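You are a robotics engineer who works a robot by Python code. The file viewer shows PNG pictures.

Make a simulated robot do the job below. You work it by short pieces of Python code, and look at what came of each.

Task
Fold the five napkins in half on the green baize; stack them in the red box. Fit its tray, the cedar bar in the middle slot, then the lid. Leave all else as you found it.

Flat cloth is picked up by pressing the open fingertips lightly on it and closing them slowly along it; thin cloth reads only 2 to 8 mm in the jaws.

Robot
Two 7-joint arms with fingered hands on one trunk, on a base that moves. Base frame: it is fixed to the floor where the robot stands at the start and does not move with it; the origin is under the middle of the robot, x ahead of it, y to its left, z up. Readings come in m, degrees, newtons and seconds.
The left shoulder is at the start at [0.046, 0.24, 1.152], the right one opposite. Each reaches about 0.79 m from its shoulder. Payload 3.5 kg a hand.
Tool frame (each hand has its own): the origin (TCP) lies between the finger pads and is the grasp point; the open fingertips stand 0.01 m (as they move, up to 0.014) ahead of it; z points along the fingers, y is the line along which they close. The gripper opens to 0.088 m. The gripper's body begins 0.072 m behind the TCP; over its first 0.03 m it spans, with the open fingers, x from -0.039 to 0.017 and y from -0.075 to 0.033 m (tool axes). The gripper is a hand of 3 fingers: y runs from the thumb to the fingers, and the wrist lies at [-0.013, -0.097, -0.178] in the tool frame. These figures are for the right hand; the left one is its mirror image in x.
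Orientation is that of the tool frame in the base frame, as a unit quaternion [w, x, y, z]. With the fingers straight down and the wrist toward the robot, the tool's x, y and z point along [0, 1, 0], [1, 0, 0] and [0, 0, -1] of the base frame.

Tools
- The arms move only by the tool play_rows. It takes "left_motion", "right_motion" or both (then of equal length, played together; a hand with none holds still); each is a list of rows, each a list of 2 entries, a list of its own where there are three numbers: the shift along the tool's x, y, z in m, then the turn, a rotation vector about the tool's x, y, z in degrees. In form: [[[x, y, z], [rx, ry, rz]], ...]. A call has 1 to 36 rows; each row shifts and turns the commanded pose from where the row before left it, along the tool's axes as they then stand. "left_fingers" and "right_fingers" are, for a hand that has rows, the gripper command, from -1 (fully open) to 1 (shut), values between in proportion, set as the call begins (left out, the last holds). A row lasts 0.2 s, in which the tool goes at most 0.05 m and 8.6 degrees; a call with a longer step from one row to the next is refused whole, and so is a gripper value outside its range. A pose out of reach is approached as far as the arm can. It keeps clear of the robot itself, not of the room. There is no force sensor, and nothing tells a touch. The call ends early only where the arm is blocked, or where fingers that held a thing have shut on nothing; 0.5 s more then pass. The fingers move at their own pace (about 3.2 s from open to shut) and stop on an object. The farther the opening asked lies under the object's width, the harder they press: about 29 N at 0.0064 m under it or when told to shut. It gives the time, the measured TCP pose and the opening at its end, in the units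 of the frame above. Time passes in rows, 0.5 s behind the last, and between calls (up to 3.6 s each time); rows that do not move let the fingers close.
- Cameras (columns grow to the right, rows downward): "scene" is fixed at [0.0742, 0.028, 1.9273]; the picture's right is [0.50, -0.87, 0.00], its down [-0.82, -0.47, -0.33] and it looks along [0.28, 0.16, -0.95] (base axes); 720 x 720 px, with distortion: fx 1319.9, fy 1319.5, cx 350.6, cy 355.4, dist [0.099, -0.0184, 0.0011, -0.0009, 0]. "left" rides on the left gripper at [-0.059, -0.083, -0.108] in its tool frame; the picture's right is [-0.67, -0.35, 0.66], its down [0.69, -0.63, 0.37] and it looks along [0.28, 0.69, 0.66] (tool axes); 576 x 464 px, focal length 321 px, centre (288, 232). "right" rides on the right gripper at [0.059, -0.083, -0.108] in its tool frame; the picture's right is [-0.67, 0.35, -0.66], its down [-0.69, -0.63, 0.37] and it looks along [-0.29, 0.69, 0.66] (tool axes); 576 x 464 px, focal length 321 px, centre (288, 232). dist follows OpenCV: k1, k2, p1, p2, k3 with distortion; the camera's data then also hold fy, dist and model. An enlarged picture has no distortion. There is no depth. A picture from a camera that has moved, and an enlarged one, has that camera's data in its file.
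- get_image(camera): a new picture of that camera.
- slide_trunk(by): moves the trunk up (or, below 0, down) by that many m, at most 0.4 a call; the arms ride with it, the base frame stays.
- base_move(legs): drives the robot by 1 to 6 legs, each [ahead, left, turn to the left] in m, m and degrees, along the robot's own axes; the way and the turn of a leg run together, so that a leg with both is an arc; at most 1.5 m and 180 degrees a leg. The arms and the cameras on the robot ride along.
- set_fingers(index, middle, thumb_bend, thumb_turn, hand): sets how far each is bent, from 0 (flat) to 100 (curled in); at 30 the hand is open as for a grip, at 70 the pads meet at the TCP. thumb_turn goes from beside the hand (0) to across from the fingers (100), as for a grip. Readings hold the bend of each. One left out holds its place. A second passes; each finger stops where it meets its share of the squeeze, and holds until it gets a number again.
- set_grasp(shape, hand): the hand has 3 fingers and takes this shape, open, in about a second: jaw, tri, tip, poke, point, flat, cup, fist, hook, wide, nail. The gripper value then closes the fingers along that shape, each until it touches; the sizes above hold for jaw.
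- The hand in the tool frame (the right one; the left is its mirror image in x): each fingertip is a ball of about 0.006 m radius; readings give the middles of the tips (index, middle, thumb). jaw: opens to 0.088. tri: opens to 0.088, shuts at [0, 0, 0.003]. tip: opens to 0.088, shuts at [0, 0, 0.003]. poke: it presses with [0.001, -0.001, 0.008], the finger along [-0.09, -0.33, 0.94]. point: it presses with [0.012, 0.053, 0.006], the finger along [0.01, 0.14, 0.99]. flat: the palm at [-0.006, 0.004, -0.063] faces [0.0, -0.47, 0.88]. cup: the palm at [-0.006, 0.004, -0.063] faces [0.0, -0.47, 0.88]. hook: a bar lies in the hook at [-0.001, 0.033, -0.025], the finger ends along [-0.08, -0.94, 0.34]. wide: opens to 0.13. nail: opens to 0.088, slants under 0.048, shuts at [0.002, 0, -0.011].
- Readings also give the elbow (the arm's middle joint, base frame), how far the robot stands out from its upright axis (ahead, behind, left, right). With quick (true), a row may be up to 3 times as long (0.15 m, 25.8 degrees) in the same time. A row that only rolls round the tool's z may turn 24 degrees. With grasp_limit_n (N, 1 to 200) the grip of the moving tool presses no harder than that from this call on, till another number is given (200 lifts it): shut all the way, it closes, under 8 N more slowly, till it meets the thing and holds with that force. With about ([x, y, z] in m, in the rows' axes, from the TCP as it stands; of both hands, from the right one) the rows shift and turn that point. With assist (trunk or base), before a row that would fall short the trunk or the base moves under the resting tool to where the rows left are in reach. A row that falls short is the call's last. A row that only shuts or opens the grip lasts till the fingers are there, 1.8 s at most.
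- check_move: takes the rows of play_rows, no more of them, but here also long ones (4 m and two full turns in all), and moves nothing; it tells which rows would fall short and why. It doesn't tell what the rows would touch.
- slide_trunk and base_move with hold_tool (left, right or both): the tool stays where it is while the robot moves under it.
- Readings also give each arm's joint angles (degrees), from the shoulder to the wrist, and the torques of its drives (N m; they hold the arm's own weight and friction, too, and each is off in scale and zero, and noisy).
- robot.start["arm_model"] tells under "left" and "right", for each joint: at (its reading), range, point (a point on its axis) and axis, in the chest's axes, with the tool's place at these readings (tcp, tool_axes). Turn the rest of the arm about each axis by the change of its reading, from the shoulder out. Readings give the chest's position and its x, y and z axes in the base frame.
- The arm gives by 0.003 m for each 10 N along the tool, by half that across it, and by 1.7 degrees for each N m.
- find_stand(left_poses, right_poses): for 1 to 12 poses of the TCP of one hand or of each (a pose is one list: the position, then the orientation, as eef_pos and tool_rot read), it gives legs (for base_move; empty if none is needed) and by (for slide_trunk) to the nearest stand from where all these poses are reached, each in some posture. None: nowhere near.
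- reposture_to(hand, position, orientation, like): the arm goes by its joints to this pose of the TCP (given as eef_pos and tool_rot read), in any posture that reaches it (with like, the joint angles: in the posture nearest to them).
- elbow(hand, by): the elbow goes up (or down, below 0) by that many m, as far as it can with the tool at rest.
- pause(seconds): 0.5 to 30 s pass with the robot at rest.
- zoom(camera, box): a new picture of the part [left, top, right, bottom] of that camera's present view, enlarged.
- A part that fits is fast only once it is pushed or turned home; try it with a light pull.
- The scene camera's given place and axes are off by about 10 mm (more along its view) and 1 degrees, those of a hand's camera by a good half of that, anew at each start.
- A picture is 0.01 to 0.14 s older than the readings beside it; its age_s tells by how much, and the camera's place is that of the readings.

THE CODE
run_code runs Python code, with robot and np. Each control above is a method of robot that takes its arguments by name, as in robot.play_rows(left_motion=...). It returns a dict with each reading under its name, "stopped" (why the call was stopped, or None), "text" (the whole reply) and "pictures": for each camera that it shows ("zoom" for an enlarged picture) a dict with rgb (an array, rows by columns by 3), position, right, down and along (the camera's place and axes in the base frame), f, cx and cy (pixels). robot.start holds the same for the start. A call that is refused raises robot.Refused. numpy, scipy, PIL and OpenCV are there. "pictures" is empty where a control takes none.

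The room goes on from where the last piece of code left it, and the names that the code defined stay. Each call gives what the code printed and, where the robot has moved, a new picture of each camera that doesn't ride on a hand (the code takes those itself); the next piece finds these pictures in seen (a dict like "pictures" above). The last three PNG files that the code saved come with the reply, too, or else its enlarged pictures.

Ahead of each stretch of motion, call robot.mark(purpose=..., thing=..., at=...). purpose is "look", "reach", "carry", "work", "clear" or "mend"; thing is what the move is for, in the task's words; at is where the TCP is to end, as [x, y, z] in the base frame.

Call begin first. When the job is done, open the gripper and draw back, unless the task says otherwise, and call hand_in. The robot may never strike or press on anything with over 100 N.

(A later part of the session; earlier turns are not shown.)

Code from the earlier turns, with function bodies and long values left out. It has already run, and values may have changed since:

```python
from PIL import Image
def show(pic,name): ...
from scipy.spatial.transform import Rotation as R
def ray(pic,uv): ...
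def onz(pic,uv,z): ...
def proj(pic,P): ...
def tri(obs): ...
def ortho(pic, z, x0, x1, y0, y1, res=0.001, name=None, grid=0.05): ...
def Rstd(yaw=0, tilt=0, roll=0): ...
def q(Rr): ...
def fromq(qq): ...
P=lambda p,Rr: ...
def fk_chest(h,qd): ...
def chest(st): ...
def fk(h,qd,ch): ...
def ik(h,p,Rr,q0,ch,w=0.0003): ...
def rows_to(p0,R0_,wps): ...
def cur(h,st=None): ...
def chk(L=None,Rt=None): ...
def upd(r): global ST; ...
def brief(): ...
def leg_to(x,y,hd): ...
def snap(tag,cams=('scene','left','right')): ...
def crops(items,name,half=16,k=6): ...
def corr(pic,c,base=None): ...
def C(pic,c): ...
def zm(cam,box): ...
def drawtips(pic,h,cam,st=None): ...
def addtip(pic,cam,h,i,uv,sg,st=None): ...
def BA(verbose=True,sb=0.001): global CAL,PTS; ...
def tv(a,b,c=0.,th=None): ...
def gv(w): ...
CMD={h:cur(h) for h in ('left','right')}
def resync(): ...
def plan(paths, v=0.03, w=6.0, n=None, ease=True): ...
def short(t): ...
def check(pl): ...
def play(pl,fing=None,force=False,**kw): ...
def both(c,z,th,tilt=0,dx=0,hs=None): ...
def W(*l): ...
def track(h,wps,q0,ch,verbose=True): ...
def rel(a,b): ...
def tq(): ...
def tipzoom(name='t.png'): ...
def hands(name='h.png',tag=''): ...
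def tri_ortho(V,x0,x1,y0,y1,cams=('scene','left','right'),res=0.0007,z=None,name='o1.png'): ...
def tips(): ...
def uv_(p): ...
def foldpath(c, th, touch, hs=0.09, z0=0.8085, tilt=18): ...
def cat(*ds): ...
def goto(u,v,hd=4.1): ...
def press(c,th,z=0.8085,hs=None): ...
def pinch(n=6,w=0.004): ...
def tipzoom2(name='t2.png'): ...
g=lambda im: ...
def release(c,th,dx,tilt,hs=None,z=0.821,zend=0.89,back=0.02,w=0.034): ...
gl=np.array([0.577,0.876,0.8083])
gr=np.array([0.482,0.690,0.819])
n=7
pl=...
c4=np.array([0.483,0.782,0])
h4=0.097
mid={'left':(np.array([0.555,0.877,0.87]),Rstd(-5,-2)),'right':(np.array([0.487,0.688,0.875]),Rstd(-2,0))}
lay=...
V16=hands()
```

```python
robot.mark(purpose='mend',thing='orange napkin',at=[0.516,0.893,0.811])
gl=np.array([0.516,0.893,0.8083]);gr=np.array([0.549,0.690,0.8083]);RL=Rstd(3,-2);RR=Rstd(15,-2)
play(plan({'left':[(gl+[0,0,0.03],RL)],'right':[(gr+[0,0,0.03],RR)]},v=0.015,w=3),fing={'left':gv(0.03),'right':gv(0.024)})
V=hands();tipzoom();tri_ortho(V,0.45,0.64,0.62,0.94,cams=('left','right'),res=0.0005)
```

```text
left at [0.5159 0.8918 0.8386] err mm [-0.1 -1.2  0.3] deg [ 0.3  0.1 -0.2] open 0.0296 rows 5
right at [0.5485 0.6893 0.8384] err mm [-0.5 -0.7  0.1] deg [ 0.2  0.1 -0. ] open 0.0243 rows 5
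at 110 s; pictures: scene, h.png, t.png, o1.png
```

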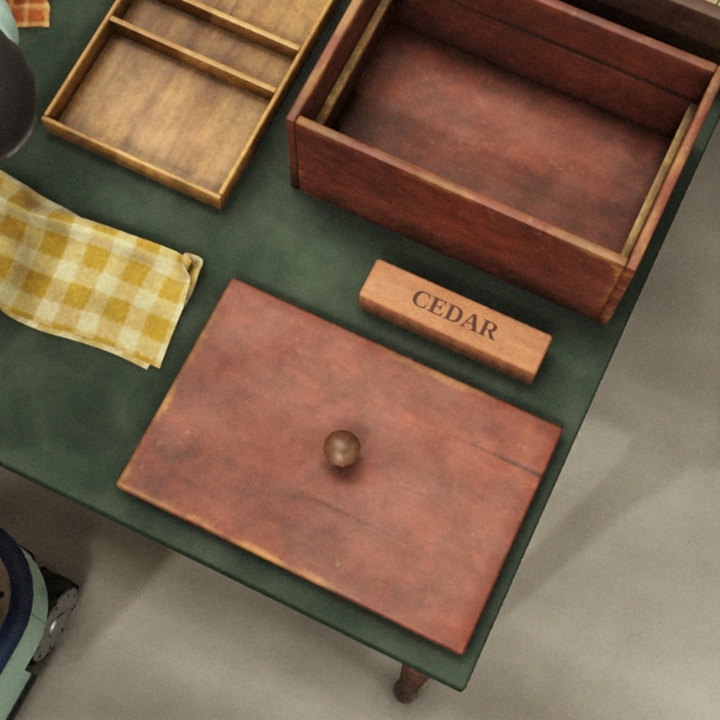

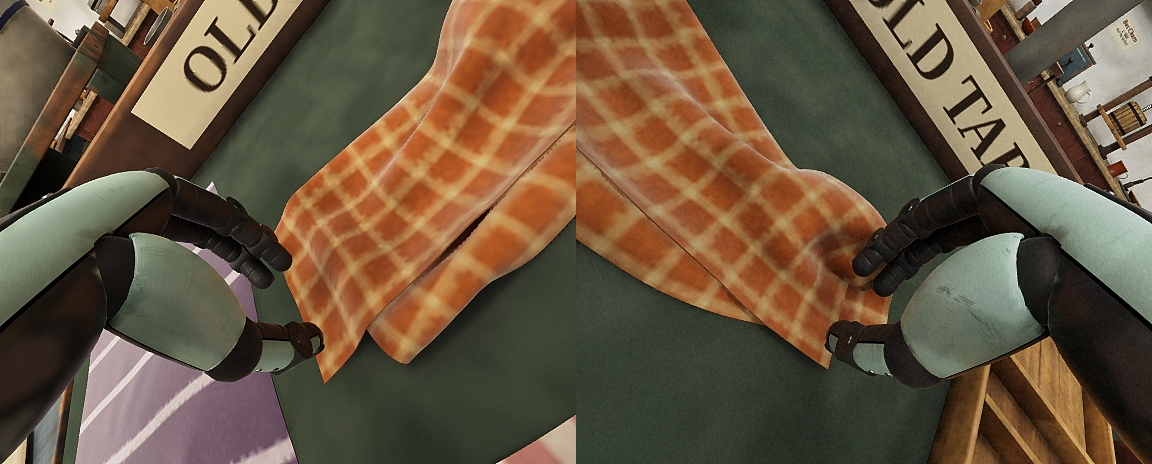

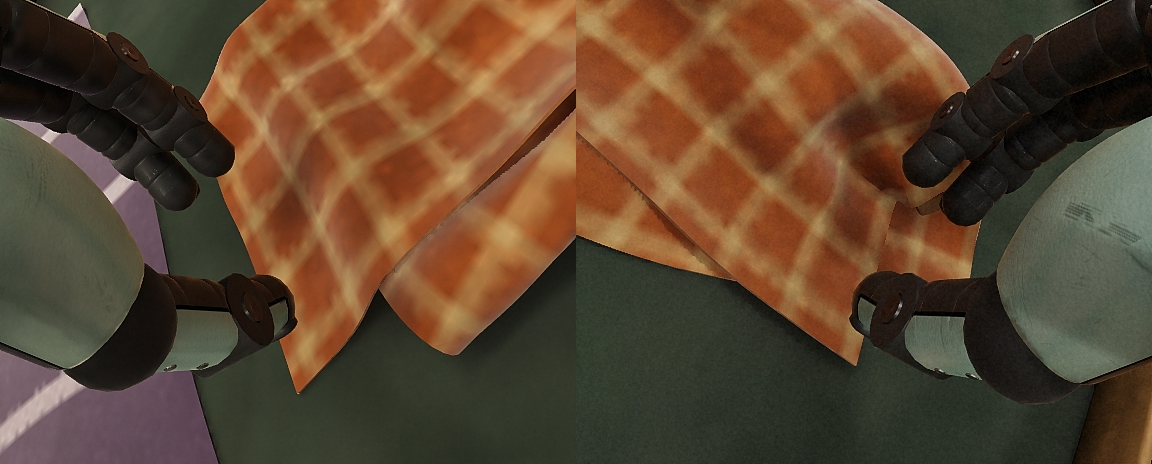

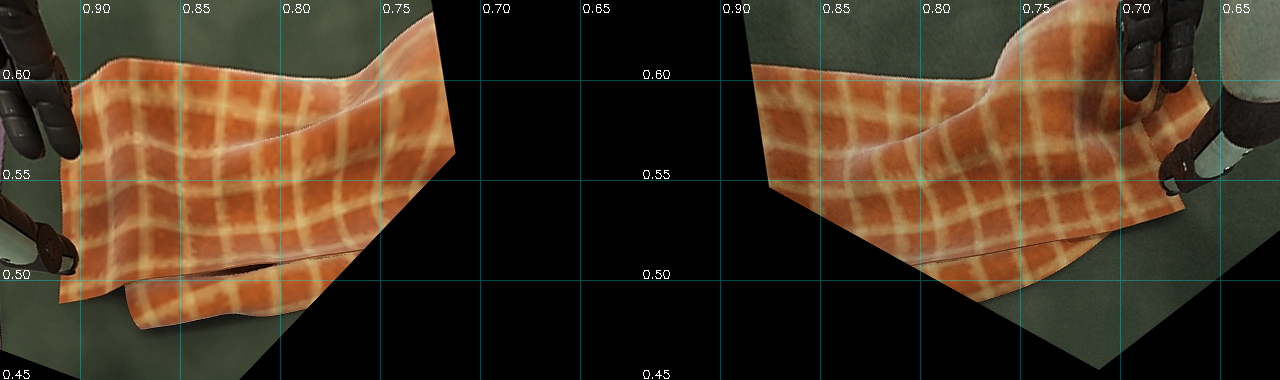

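```python
gl=np.array([0.517,0.893,0.8083]);gr=np.array([0.549,0.698,0.8083]);RR=Rstd(20,-2)
play(plan({'left':[(gl+[0,0,0.012],RL),(gl,RL)],'right':[(gr+[0,0,0.012],RR),(gr,RR)]},v=0.009,w=3));tq()
tipzoom('t0.png')
def pinch2(n=7,w=0.004,back=0.0,dt=2.4):
    pl={}
    for h in CMD:
        p,Rr=CMD[h];yv=Rr.apply([0,1,0]);yv[2]=0
        pl[h]=[(p+[0,0,0.0002*min(i,4)]-yv*back*min(i,4)/4,Rr*R.from_euler('x',-dt*min(i,4)/4,degrees=True)) for i in range(n)]
    play(pl,fing=gv(w));tips()
print((Rstd(0,-2)*R.from_euler('x',-2,degrees=True)*Rstd(0,-4).inv()).magnitude())
pinch2(back=0.004)
V=hands();tipzoom();
```

```text
left at [0.5162 0.8917 0.8117] err mm [-0.8 -1.3  3.4] deg [ 0.2  0.1 -0.2] open 0.0296 rows 5
right at [0.5484 0.6968 0.8111] err mm [-0.6 -1.2  2.8] deg [ 0.3  0.1 -0. ] open 0.0251 rows 5
tq L [11.14, 2.98, 3.48, 1.32, 0.15, -0.12, 0.02] R [12.63, 3.07, 3.51, -1.59, 0.01, -0.04, 0.05]
1.3877787807814457e-17
STOPPED stopped in row 4 (left hand): the held thing left the tool; the commanded pose is now the measured one
left at [0.5148 0.892  0.8116] err mm [ 1.8 -0.8  2.5] deg [ 0.   1.2 -0.3] open 0.0057 rows 7
right at [0.5471 0.6976 0.8119] err mm [1.9 1.  2.8] deg [-0.4  0.9  0. ] open 0.0027 rows 7
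Traceback (most recent call last):
  File "code57", line 11, in <module>
    pinch2(back=0.004)
    ~~~~~~^^^^^^^^^^^^
  File "code57", line 9, in pinch2
    play(pl,fing=gv(w));tips()
    ~~~~^^^^^^^^^^^^^^^
  File "code11", line 46, in play
    if r.get('stopped'): resync();raise RuntimeError(r['stopped'])
                                  ^^^^^^^^^^^^^^^^^^^^^^^^^^^^^^^^
RuntimeError: stopped in row 4 (left hand): the held thing left the tool; the commanded pose is now the measured one
at 114 s; pictures: scene, t0.png
```

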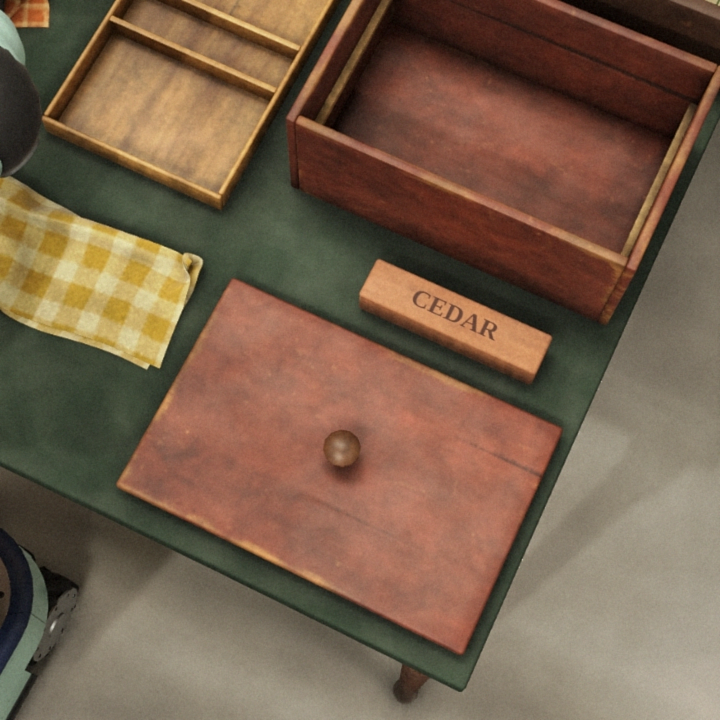

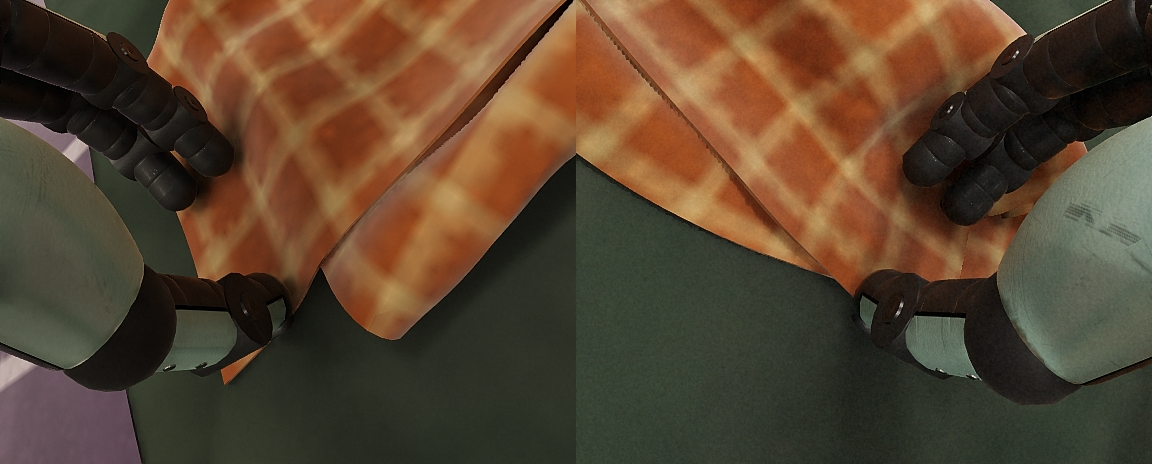

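```python
tips();V=hands();tipzoom();tipzoom2()
```

```text
L [[-0.0053, 0.0105, 0.004], [0.0096, 0.0079, 0.0023], [0.0003, -0.0087, 0.0019]] [65.0, 68.0, 67.0, 100.0] 
R [[0.0049, 0.0048, 0.003], [-0.0089, 0.007, 0.0035], [0.0, -0.008, 0.0019]] [70.0, 70.0, 67.0, 100.0]
at 115 s; pictures: h.png, t.png, t2.png
```

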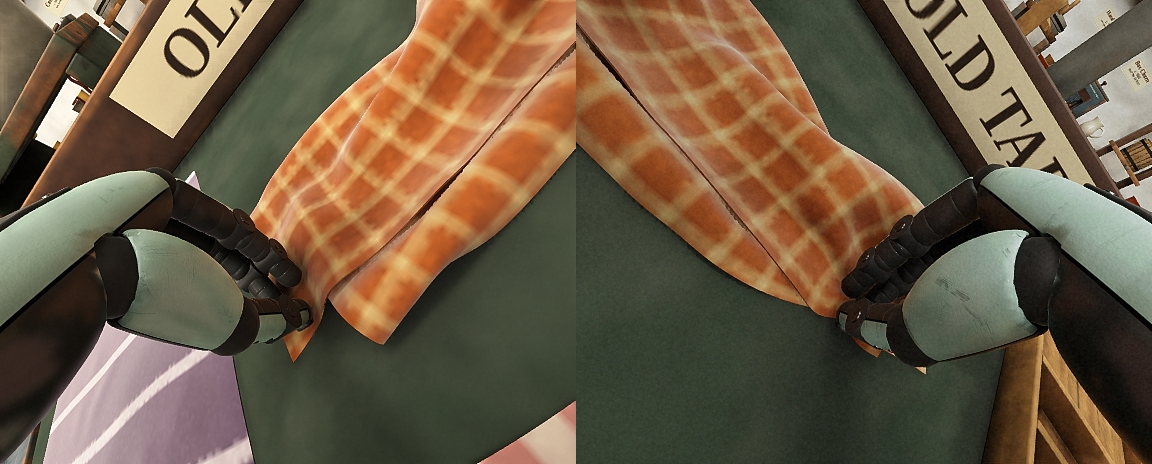

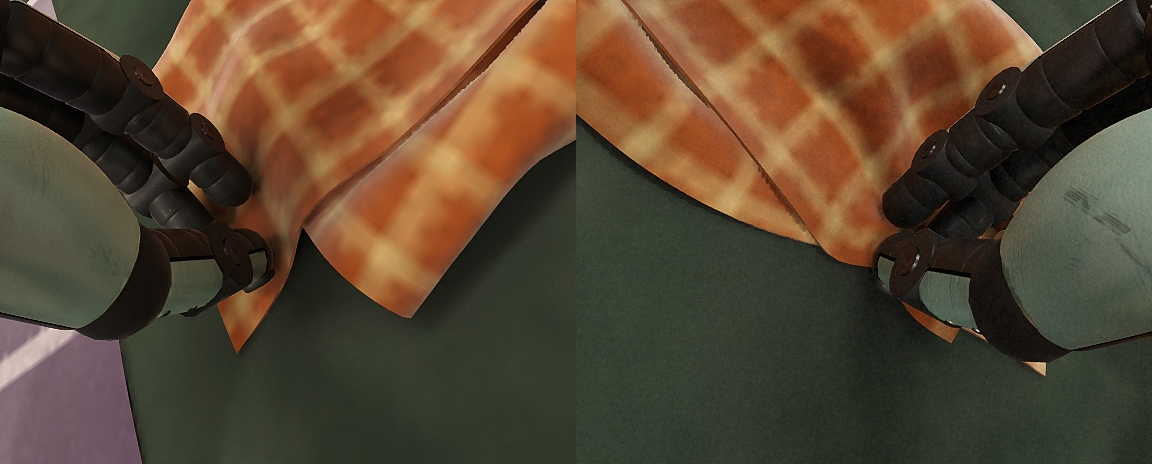

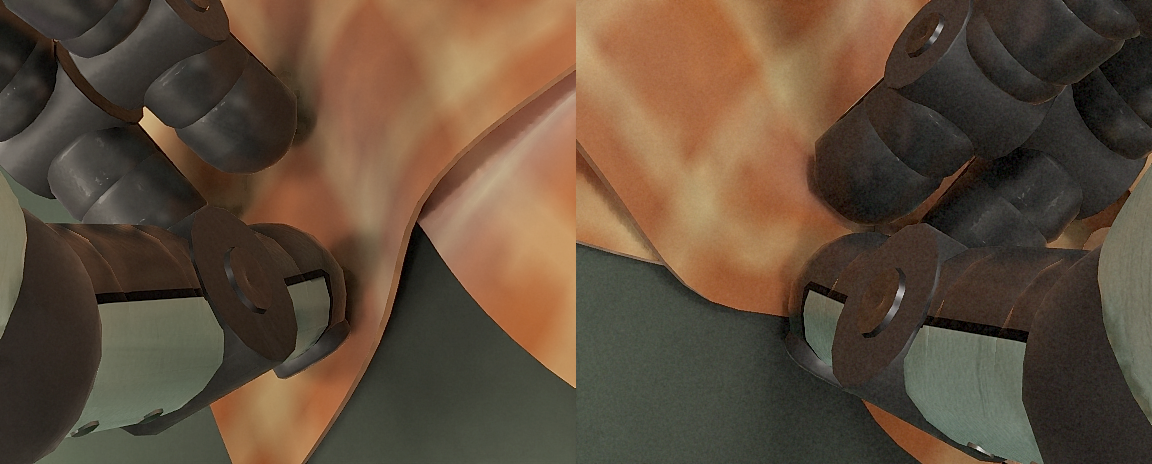

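```python
pl={h:[(CMD[h][0]+[0,0,0.010],CMD[h][1]),(CMD[h][0]+[0,0,0.02],CMD[h][1])] for h in CMD}
play(pl)
gl=np.array([0.533,0.890,0.8065]);gr=np.array([0.556,0.706,0.8065]);RL=Rstd(0,-1);RR=Rstd(15,-1)
play(plan({'left':[(gl+[0,0,0.035],RL)],'right':[(gr+[0,0,0.035],RR)]},n=8),fing=gv(0.05))
V=hands();tri_ortho(V,0.45,0.64,0.62,0.94,cams=('left','right'),res=0.0005)
```

```text
left at [0.5148 0.8921 0.8312] err mm [ 0.   0.1 -0.4] deg [-0.  -0.   0.2] open 0.003 rows 2
right at [0.5465 0.6968 0.8312] err mm [-0.6 -0.8 -0.7] deg [0. 0. 0.] open 0.0049 rows 2
left at [0.5333 0.8897 0.841 ] err mm [ 0.3 -0.3 -0.5] deg [ 0.2 -0.3  0.2] open 0.0517 rows 8
right at [0.5563 0.7052 0.8413] err mm [ 0.3 -0.8 -0.2] deg [-0.1  0.  -0. ] open 0.049 rows 8
at 118 s; pictures: scene, h.png, o1.png
```

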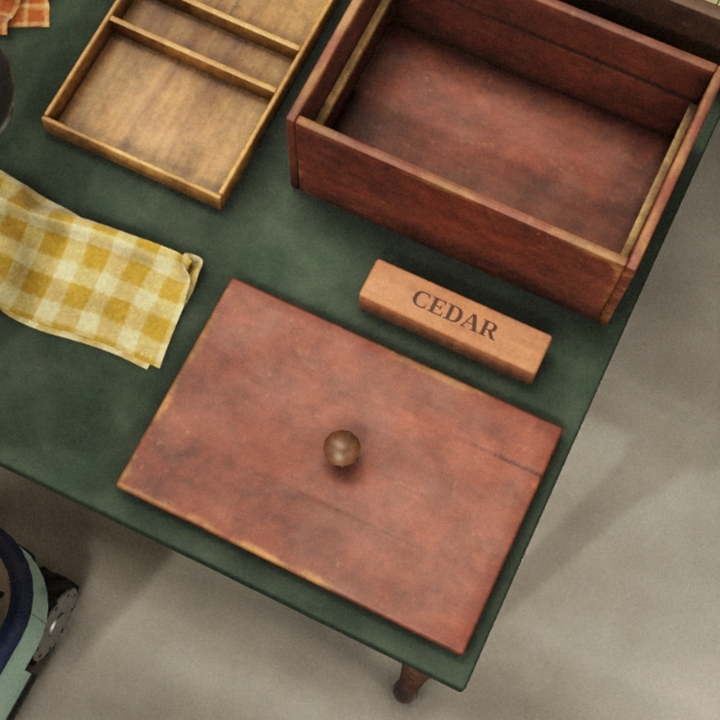

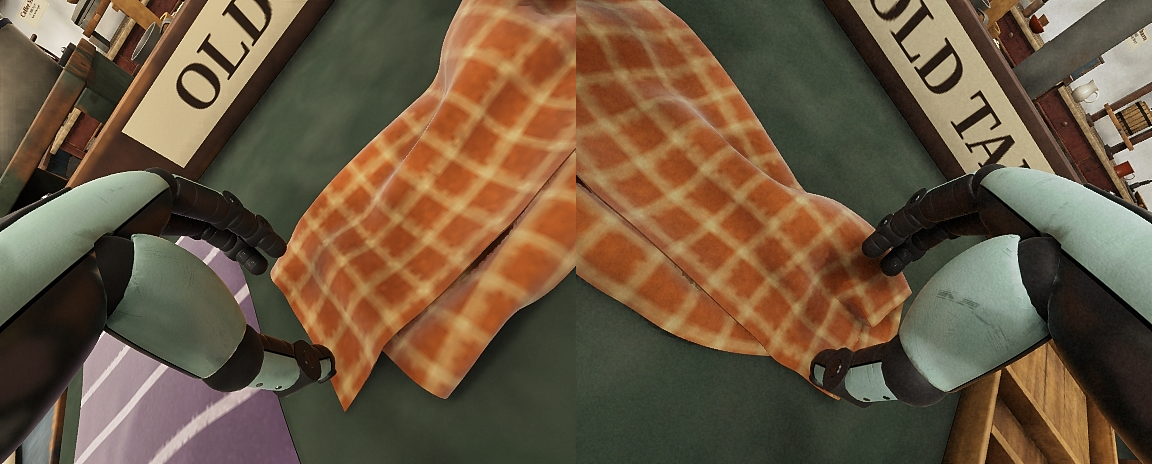

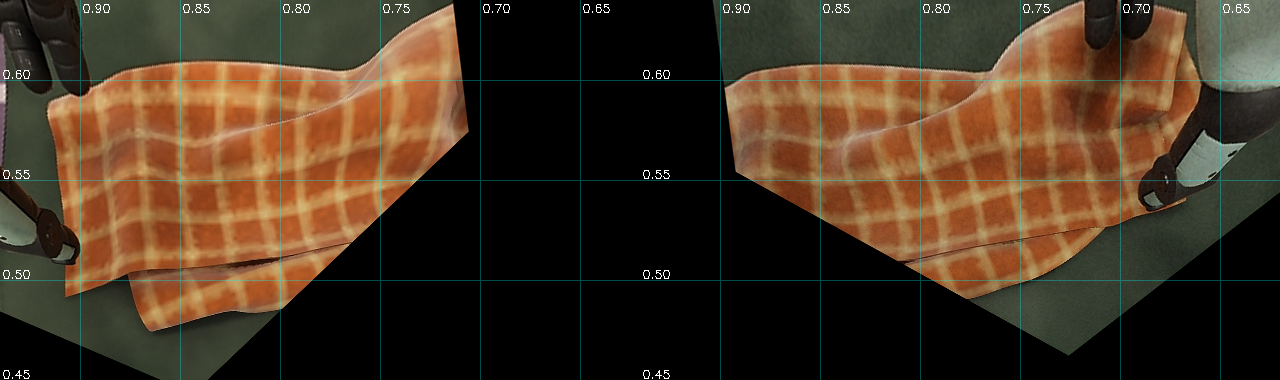

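```python
RL=Rstd(0,8);RR=Rstd(10,8)
def fing_at(P,Rr,yt=0.031):
    o=Rr.apply([0,yt,0.0035]);return np.array([P[0]-o[0],P[1]-o[1],0.8015+0.006-o[2]-0.0025])
a_l=fing_at((0.522,0.893),RL);a_r=fing_at((0.546,0.699),RR);print(a_l,a_r)
play(plan({'left':[(a_l+[0,0,0.018],RL),(a_l,RL)],'right':[(a_r+[0,0,0.018],RR),(a_r,RR)]},v=0.01,w=3));tq()
b_l=a_l+[-0.028,0.002,0];b_r=a_r+[-0.04,-0.008,0]
play(plan({'left':[(b_l,RL)],'right':[(b_r,RR)]},v=0.006));tq()
V=hands();tri_ortho(V,0.43,0.64,0.62,0.94,cams=('left','right'),res=0.0005)
```

```text
[0.4918 0.893  0.8128] [0.5162 0.6938 0.8128]
left at [0.4917 0.8924 0.8154] err mm [-0.1 -0.6  2.6] deg [ 0.  -0.9  0. ] open 0.0517 rows 8
right at [0.5168 0.6936 0.8152] err mm [ 0.6 -0.2  2.4] deg [ 0.2 -0.5 -0.1] open 0.0486 rows 8
tq L [9.4, 3.53, 2.54, 0.27, 0.21, -0.54, 0.02] R [12.35, 3.43, 3.36, -0.57, 0.09, 0.13, 0.11]
left at [0.4644 0.8941 0.8148] err mm [ 0.6 -0.9  2. ] deg [ 0.2 -0.8 -0. ] open 0.0517 rows 8
right at [0.4771 0.6856 0.815 ] err mm [ 0.9 -0.2  2.2] deg [ 0.3 -0.7 -0.1] open 0.0494 rows 8
tq L [8.1, 4.19, 2.47, 1.01, 0.51, -0.44, 0.01] R [11.11, 3.3, 3.09, -0.39, 0.52, 0.26, 0.09]
at 122 s; pictures: scene, h.png, o1.png
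```

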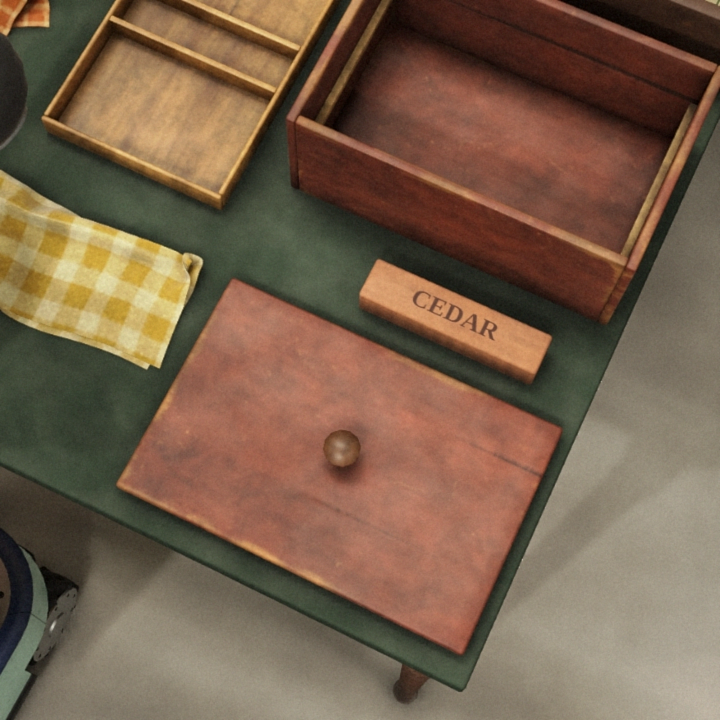

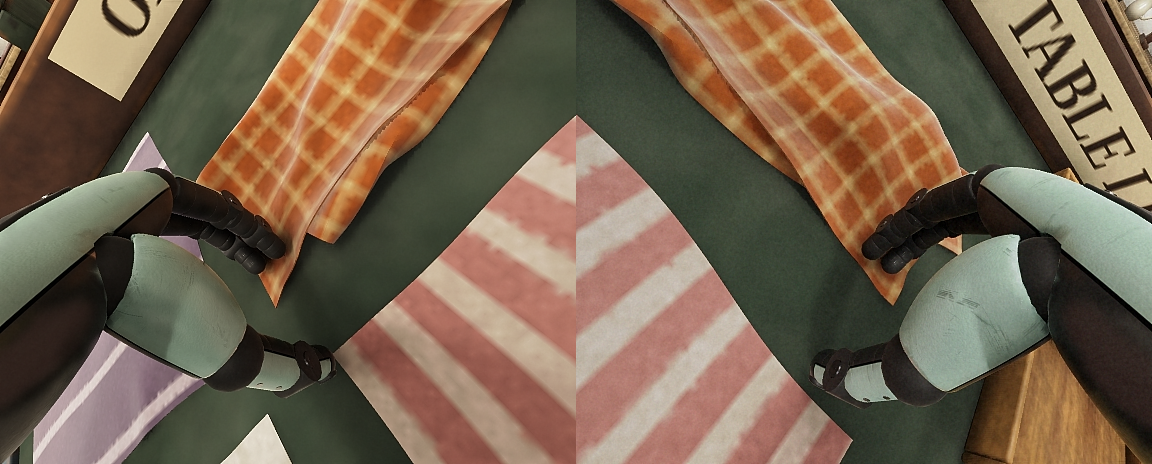

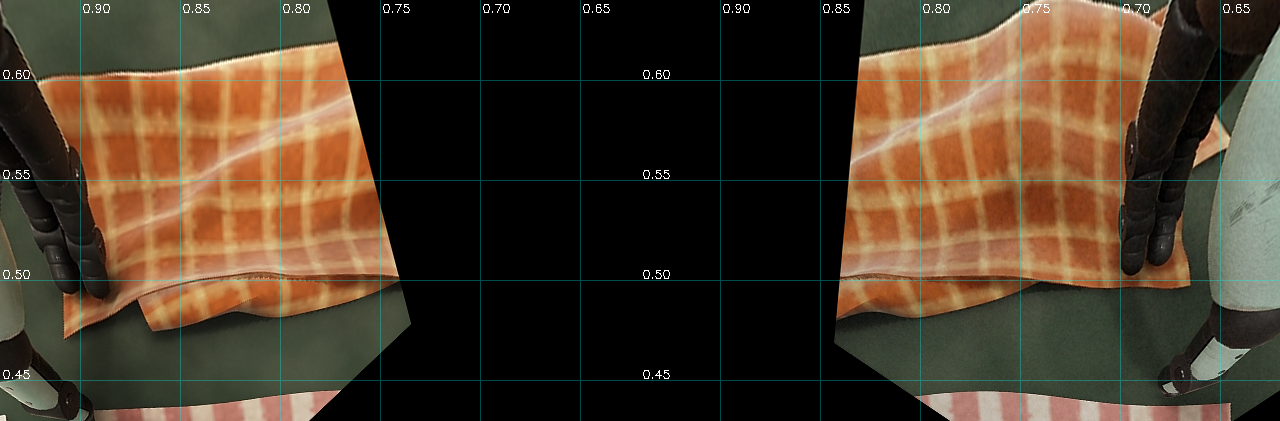

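```python
play(plan({'left':[(b_l+[0.002,0,0.03],RL),(np.array([0.545,0.885,0.875]),Rstd(3,2))],'right':[(b_r+[0.002,0,0.03],RR),(np.array([0.56,0.69,0.875]),Rstd(5,2))]},v=0.02,w=3),fing=gv(0.036))
V17=hands();tri_ortho(V17,0.45,0.66,0.62,0.94,cams=('left','right'),res=0.0005)
a=zm('left',[240,160,576,430]);b=zm('right',[0,160,336,430]);Image.fromarray(np.hstack([a['rgb'],b['rgb']])).save('z.png')
```

```text
left at [0.5453 0.8846 0.8742] err mm [ 0.3 -0.4 -0.8] deg [ 0.1  0.  -0. ] open 0.0353 rows 7
right at [0.5604 0.6895 0.8746] err mm [ 0.4 -0.5 -0.4] deg [ 0.2  0.  -0.1] open 0.0357 rows 7
at 124 s; pictures: scene, h.png, o1.png, z.png
```

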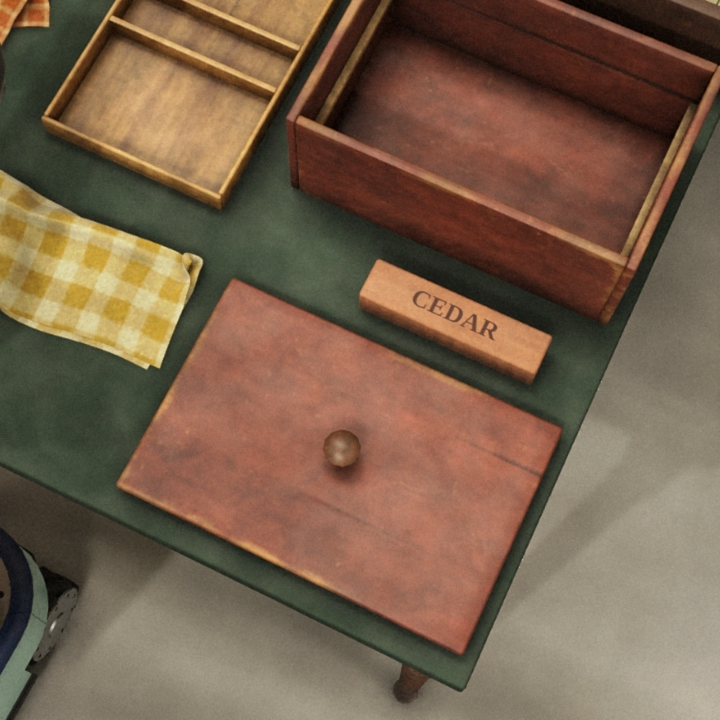

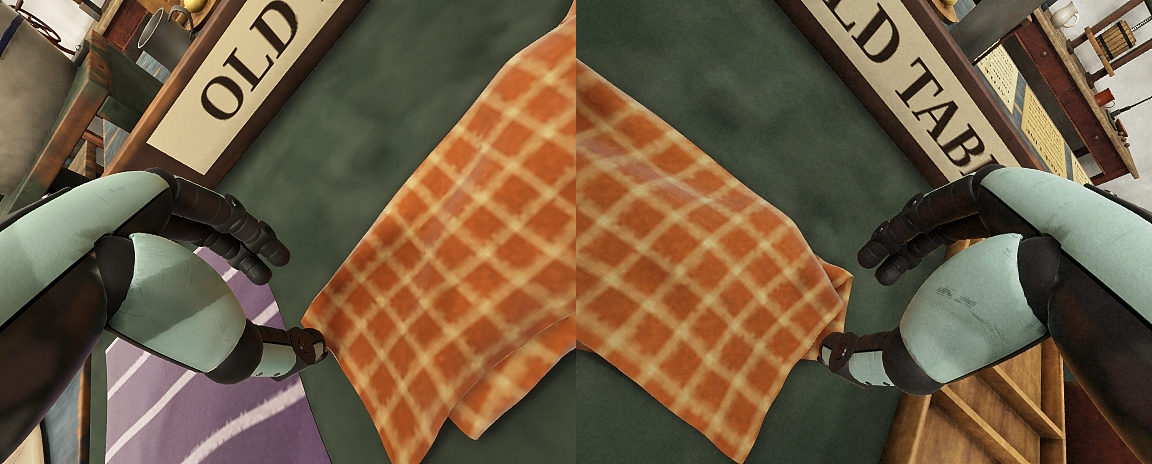

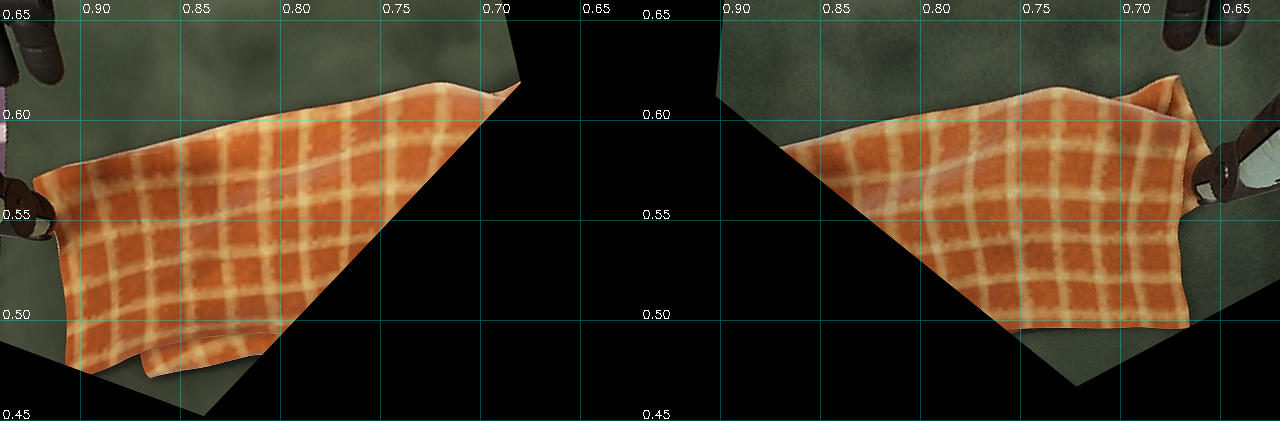

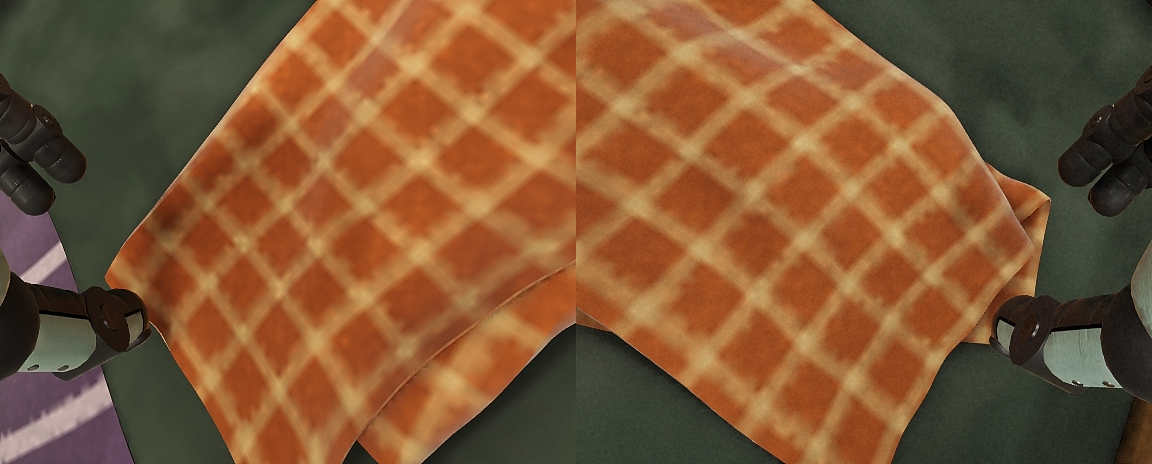

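```python
gl=np.array([0.570,0.886,0.8088]);gr=np.array([0.603,0.706,0.818]);RL=Rstd(8,-1);RR=Rstd(2,0)
play(plan({'left':[(gl+[0,0,0.025],RL),(gl,RL)],'right':[(gr+[0,0,0.025],RR),(gr,RR)]},v=0.011,w=3),fing={'left':gv(0.027),'right':gv(0.030)});tq()
tipzoom('t0.png')
```

```text
left at [0.5697 0.8854 0.8117] err mm [-0.3 -0.6  2.9] deg [ 0.3 -0.   0. ] open 0.0274 rows 9
right at [0.6023 0.7053 0.8176] err mm [-0.7 -0.7 -0.4] deg [ 0.2  0.  -0.1] open 0.0315 rows 9
tq L [11.12, 3.23, 2.75, 0.25, 0.1, -0.28, 0.01] R [15.26, 4.07, 4.11, -2.72, -0.15, -0.14, 0.08]
at 126 s; pictures: scene, t0.png
```

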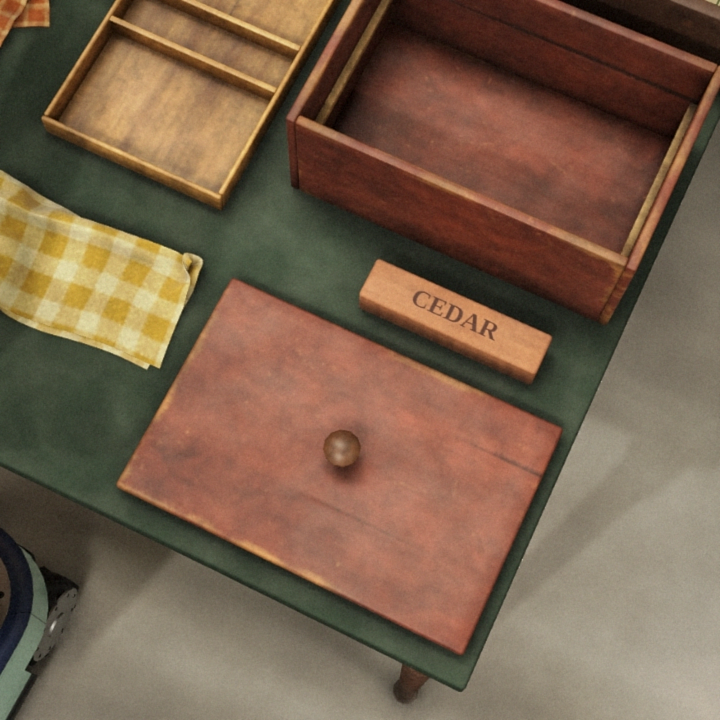

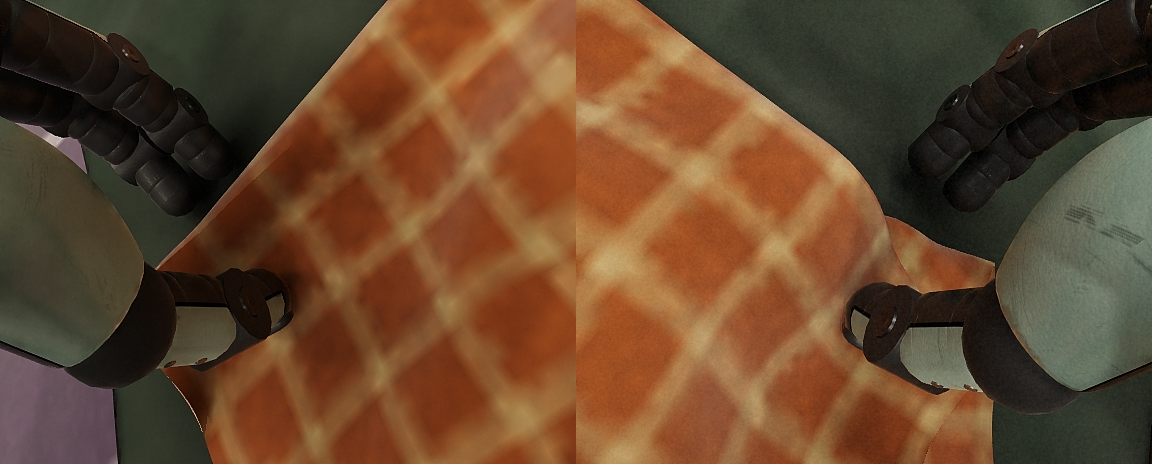

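```python
n=7
pl={'left':[(gl+[-0.0015*min(i,4),0,0.0002*min(i,4)],Rstd(8,-1-0.5*min(i,4))) for i in range(n)],'right':[(gr+[-0.002*min(i,4),0,0.0002*min(i,4)],RR) for i in range(n)]}
try: play(pl,fing=gv(0.004))
except RuntimeError as e: print(e)
tips();V=hands();tipzoom();tipzoom2()
```

```text
left at [0.5646 0.8855 0.8111] err mm [ 0.6 -0.5  1.5] deg [ 0.3 -0.1 -0. ] open 0.0008 rows 7
right at [0.5946 0.7056 0.818 ] err mm [-0.4 -0.4 -0.8] deg [ 0.2  0.  -0.1] open 0.0015 rows 7
L [[-0.0042, 0.0058, 0.004], [0.0084, 0.0026, 0.003], [-0.0022, -0.0058, 0.0022]] [69.0, 71.0, 67.0, 100.0] 
R [[0.0041, 0.0039, 0.0026], [-0.0084, 0.0049, 0.0032], [0.0003, -0.0068, 0.0023]] [71.0, 70.0, 68.0, 100.0]
at 130 s; pictures: scene, h.png, t.png, t2.png
```

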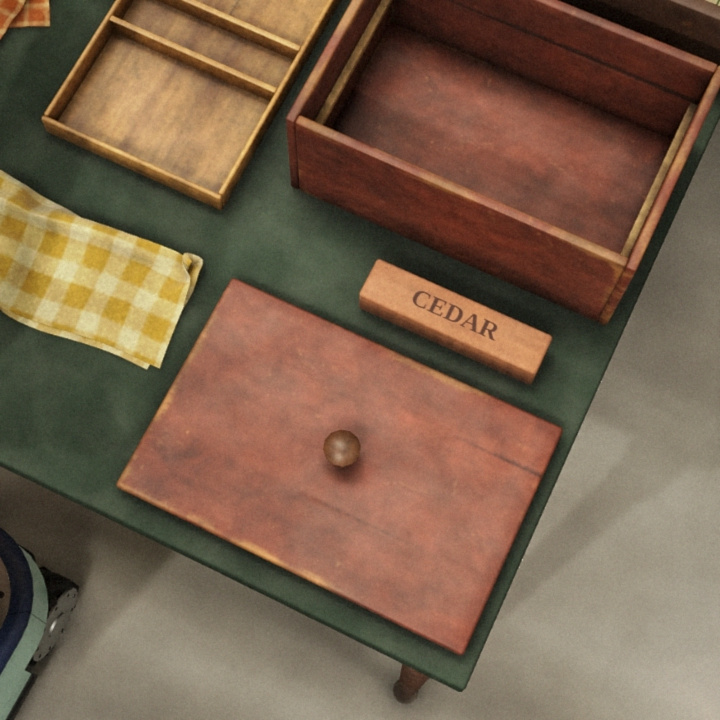

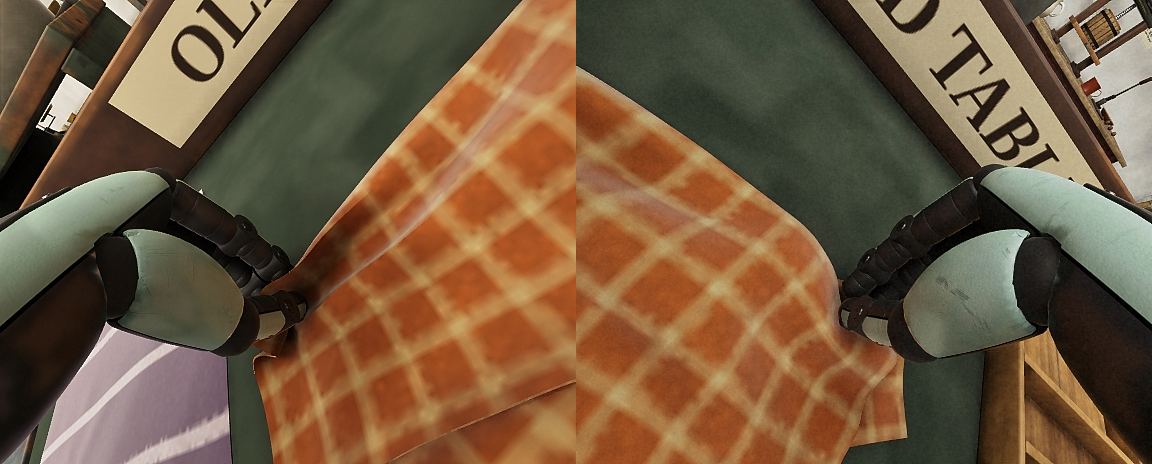

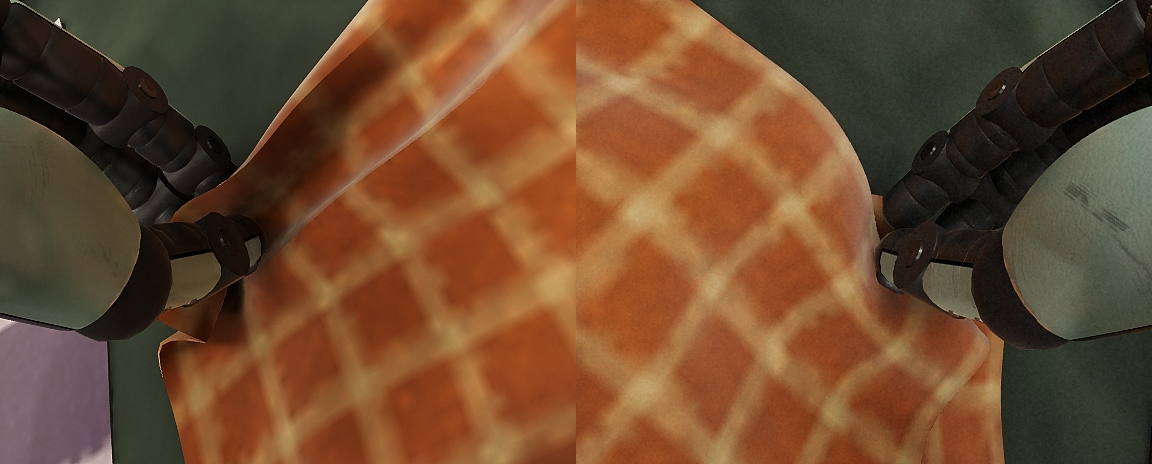

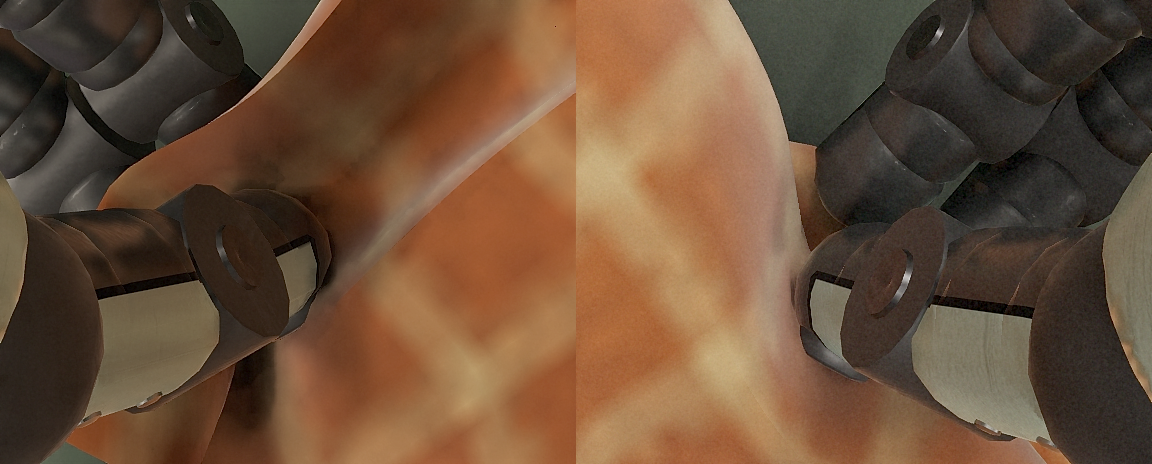

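```python
print(onz(C(V['right'],'R'),(330,438),0.803))
p0=CMD['right'][0].copy();RR=Rstd(10,2)
a=np.array([0.573,0.659,0.8088]);b=np.array([0.510,0.655,0.8088])
play(plan({'right':[(p0+[0.004,-0.005,0.02],Rstd(4,0)),(a+[0.004,-0.006,0.028],RR),(a,RR)]},v=0.013,w=3));tq()
tipzoom('t0.png')
play(plan({'right':[(b,RR)]},v=0.008))
V=hands();tri_ortho(V,0.45,0.66,0.62,0.94,cams=('left','right'),res=0.0005)
```

```text
[0.5669 0.6448 0.803 ]
right at [0.5727 0.6581 0.8109] err mm [-0.3 -0.9  2.1] deg [ 0.  -0.4 -0.1] open 0.0049 rows 10
tq L [12.19, 2.33, 3.32, 1.73, 0.35, -0.09, 0.01] R [12.27, 2.8, 3.76, -0.85, 0.11, -0.07, 0.11]
right at [0.5107 0.6544 0.812 ] err mm [ 0.7 -0.6  3.2] deg [ 0.5 -0.4 -0.2] open 0.0042 rows 10
at 135 s; pictures: scene, t0.png, h.png, o1.png
```

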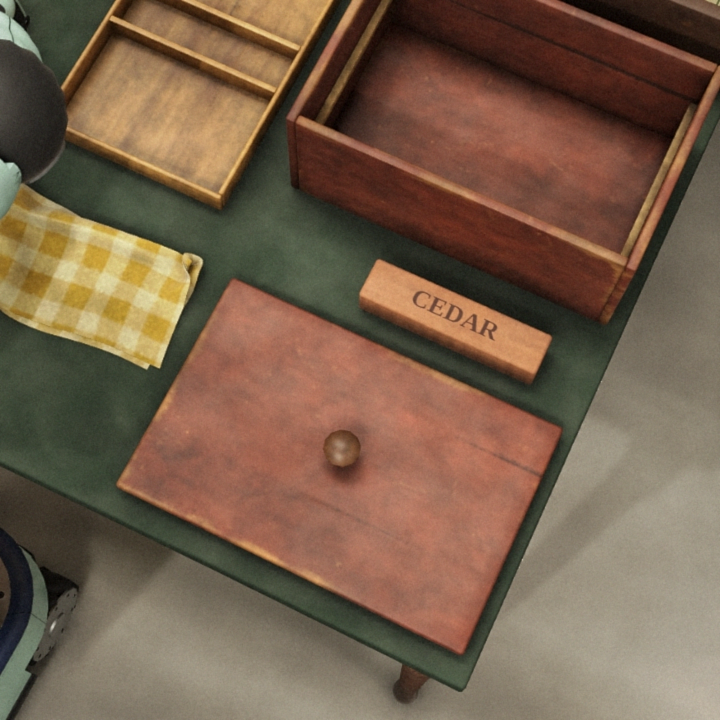

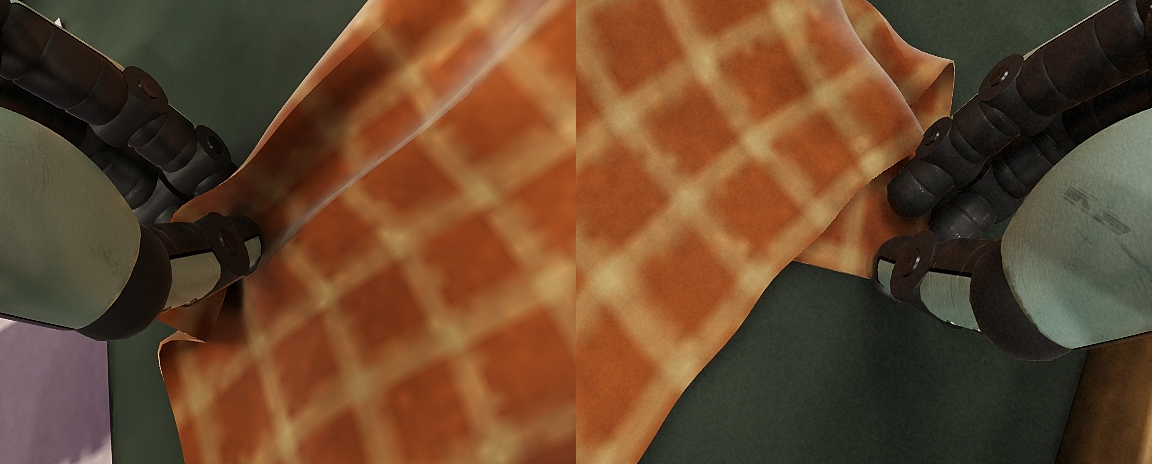

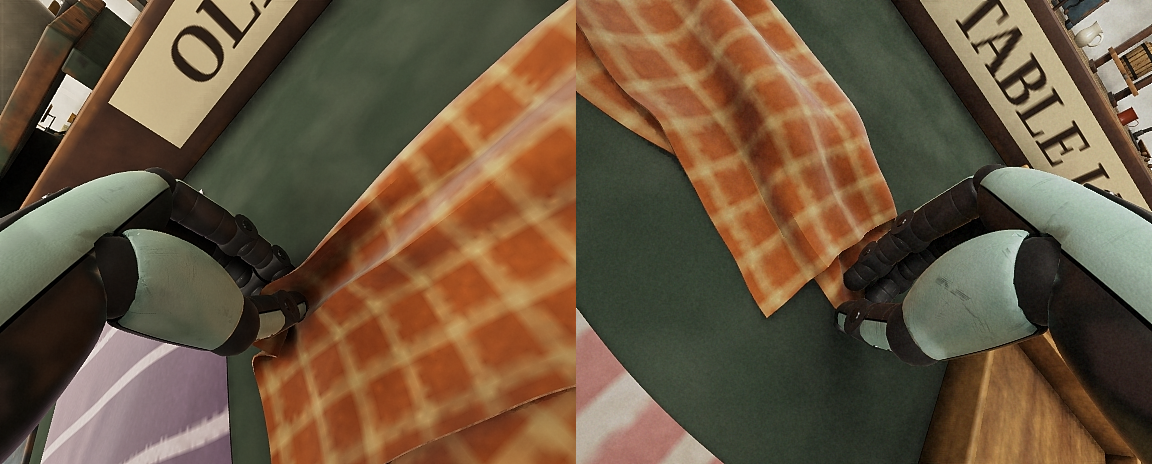

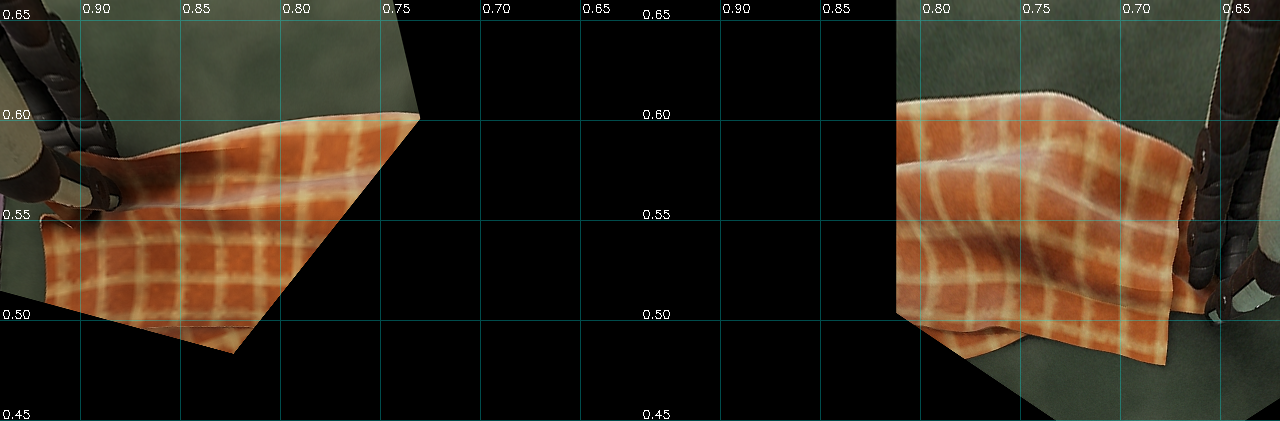

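```python
play(plan({'right':[(b+[0.002,-0.004,0.03],RR),(np.array([0.555,0.685,0.865]),Rstd(0,0))]},v=0.012,w=3),fing=gv(0.032))
V18=hands();tri_ortho(V18,0.45,0.66,0.62,0.94,cams=('left','right'),res=0.0005)
show(zm('right',[60,180,340,440]),'z.png')
```

```text
right at [0.5537 0.6843 0.8649] err mm [-1.3 -0.7 -0.1] deg [ 0.1  0.2 -0.2] open 0.0319 rows 9
at 137 s; pictures: scene, h.png, o1.png, z.png
```

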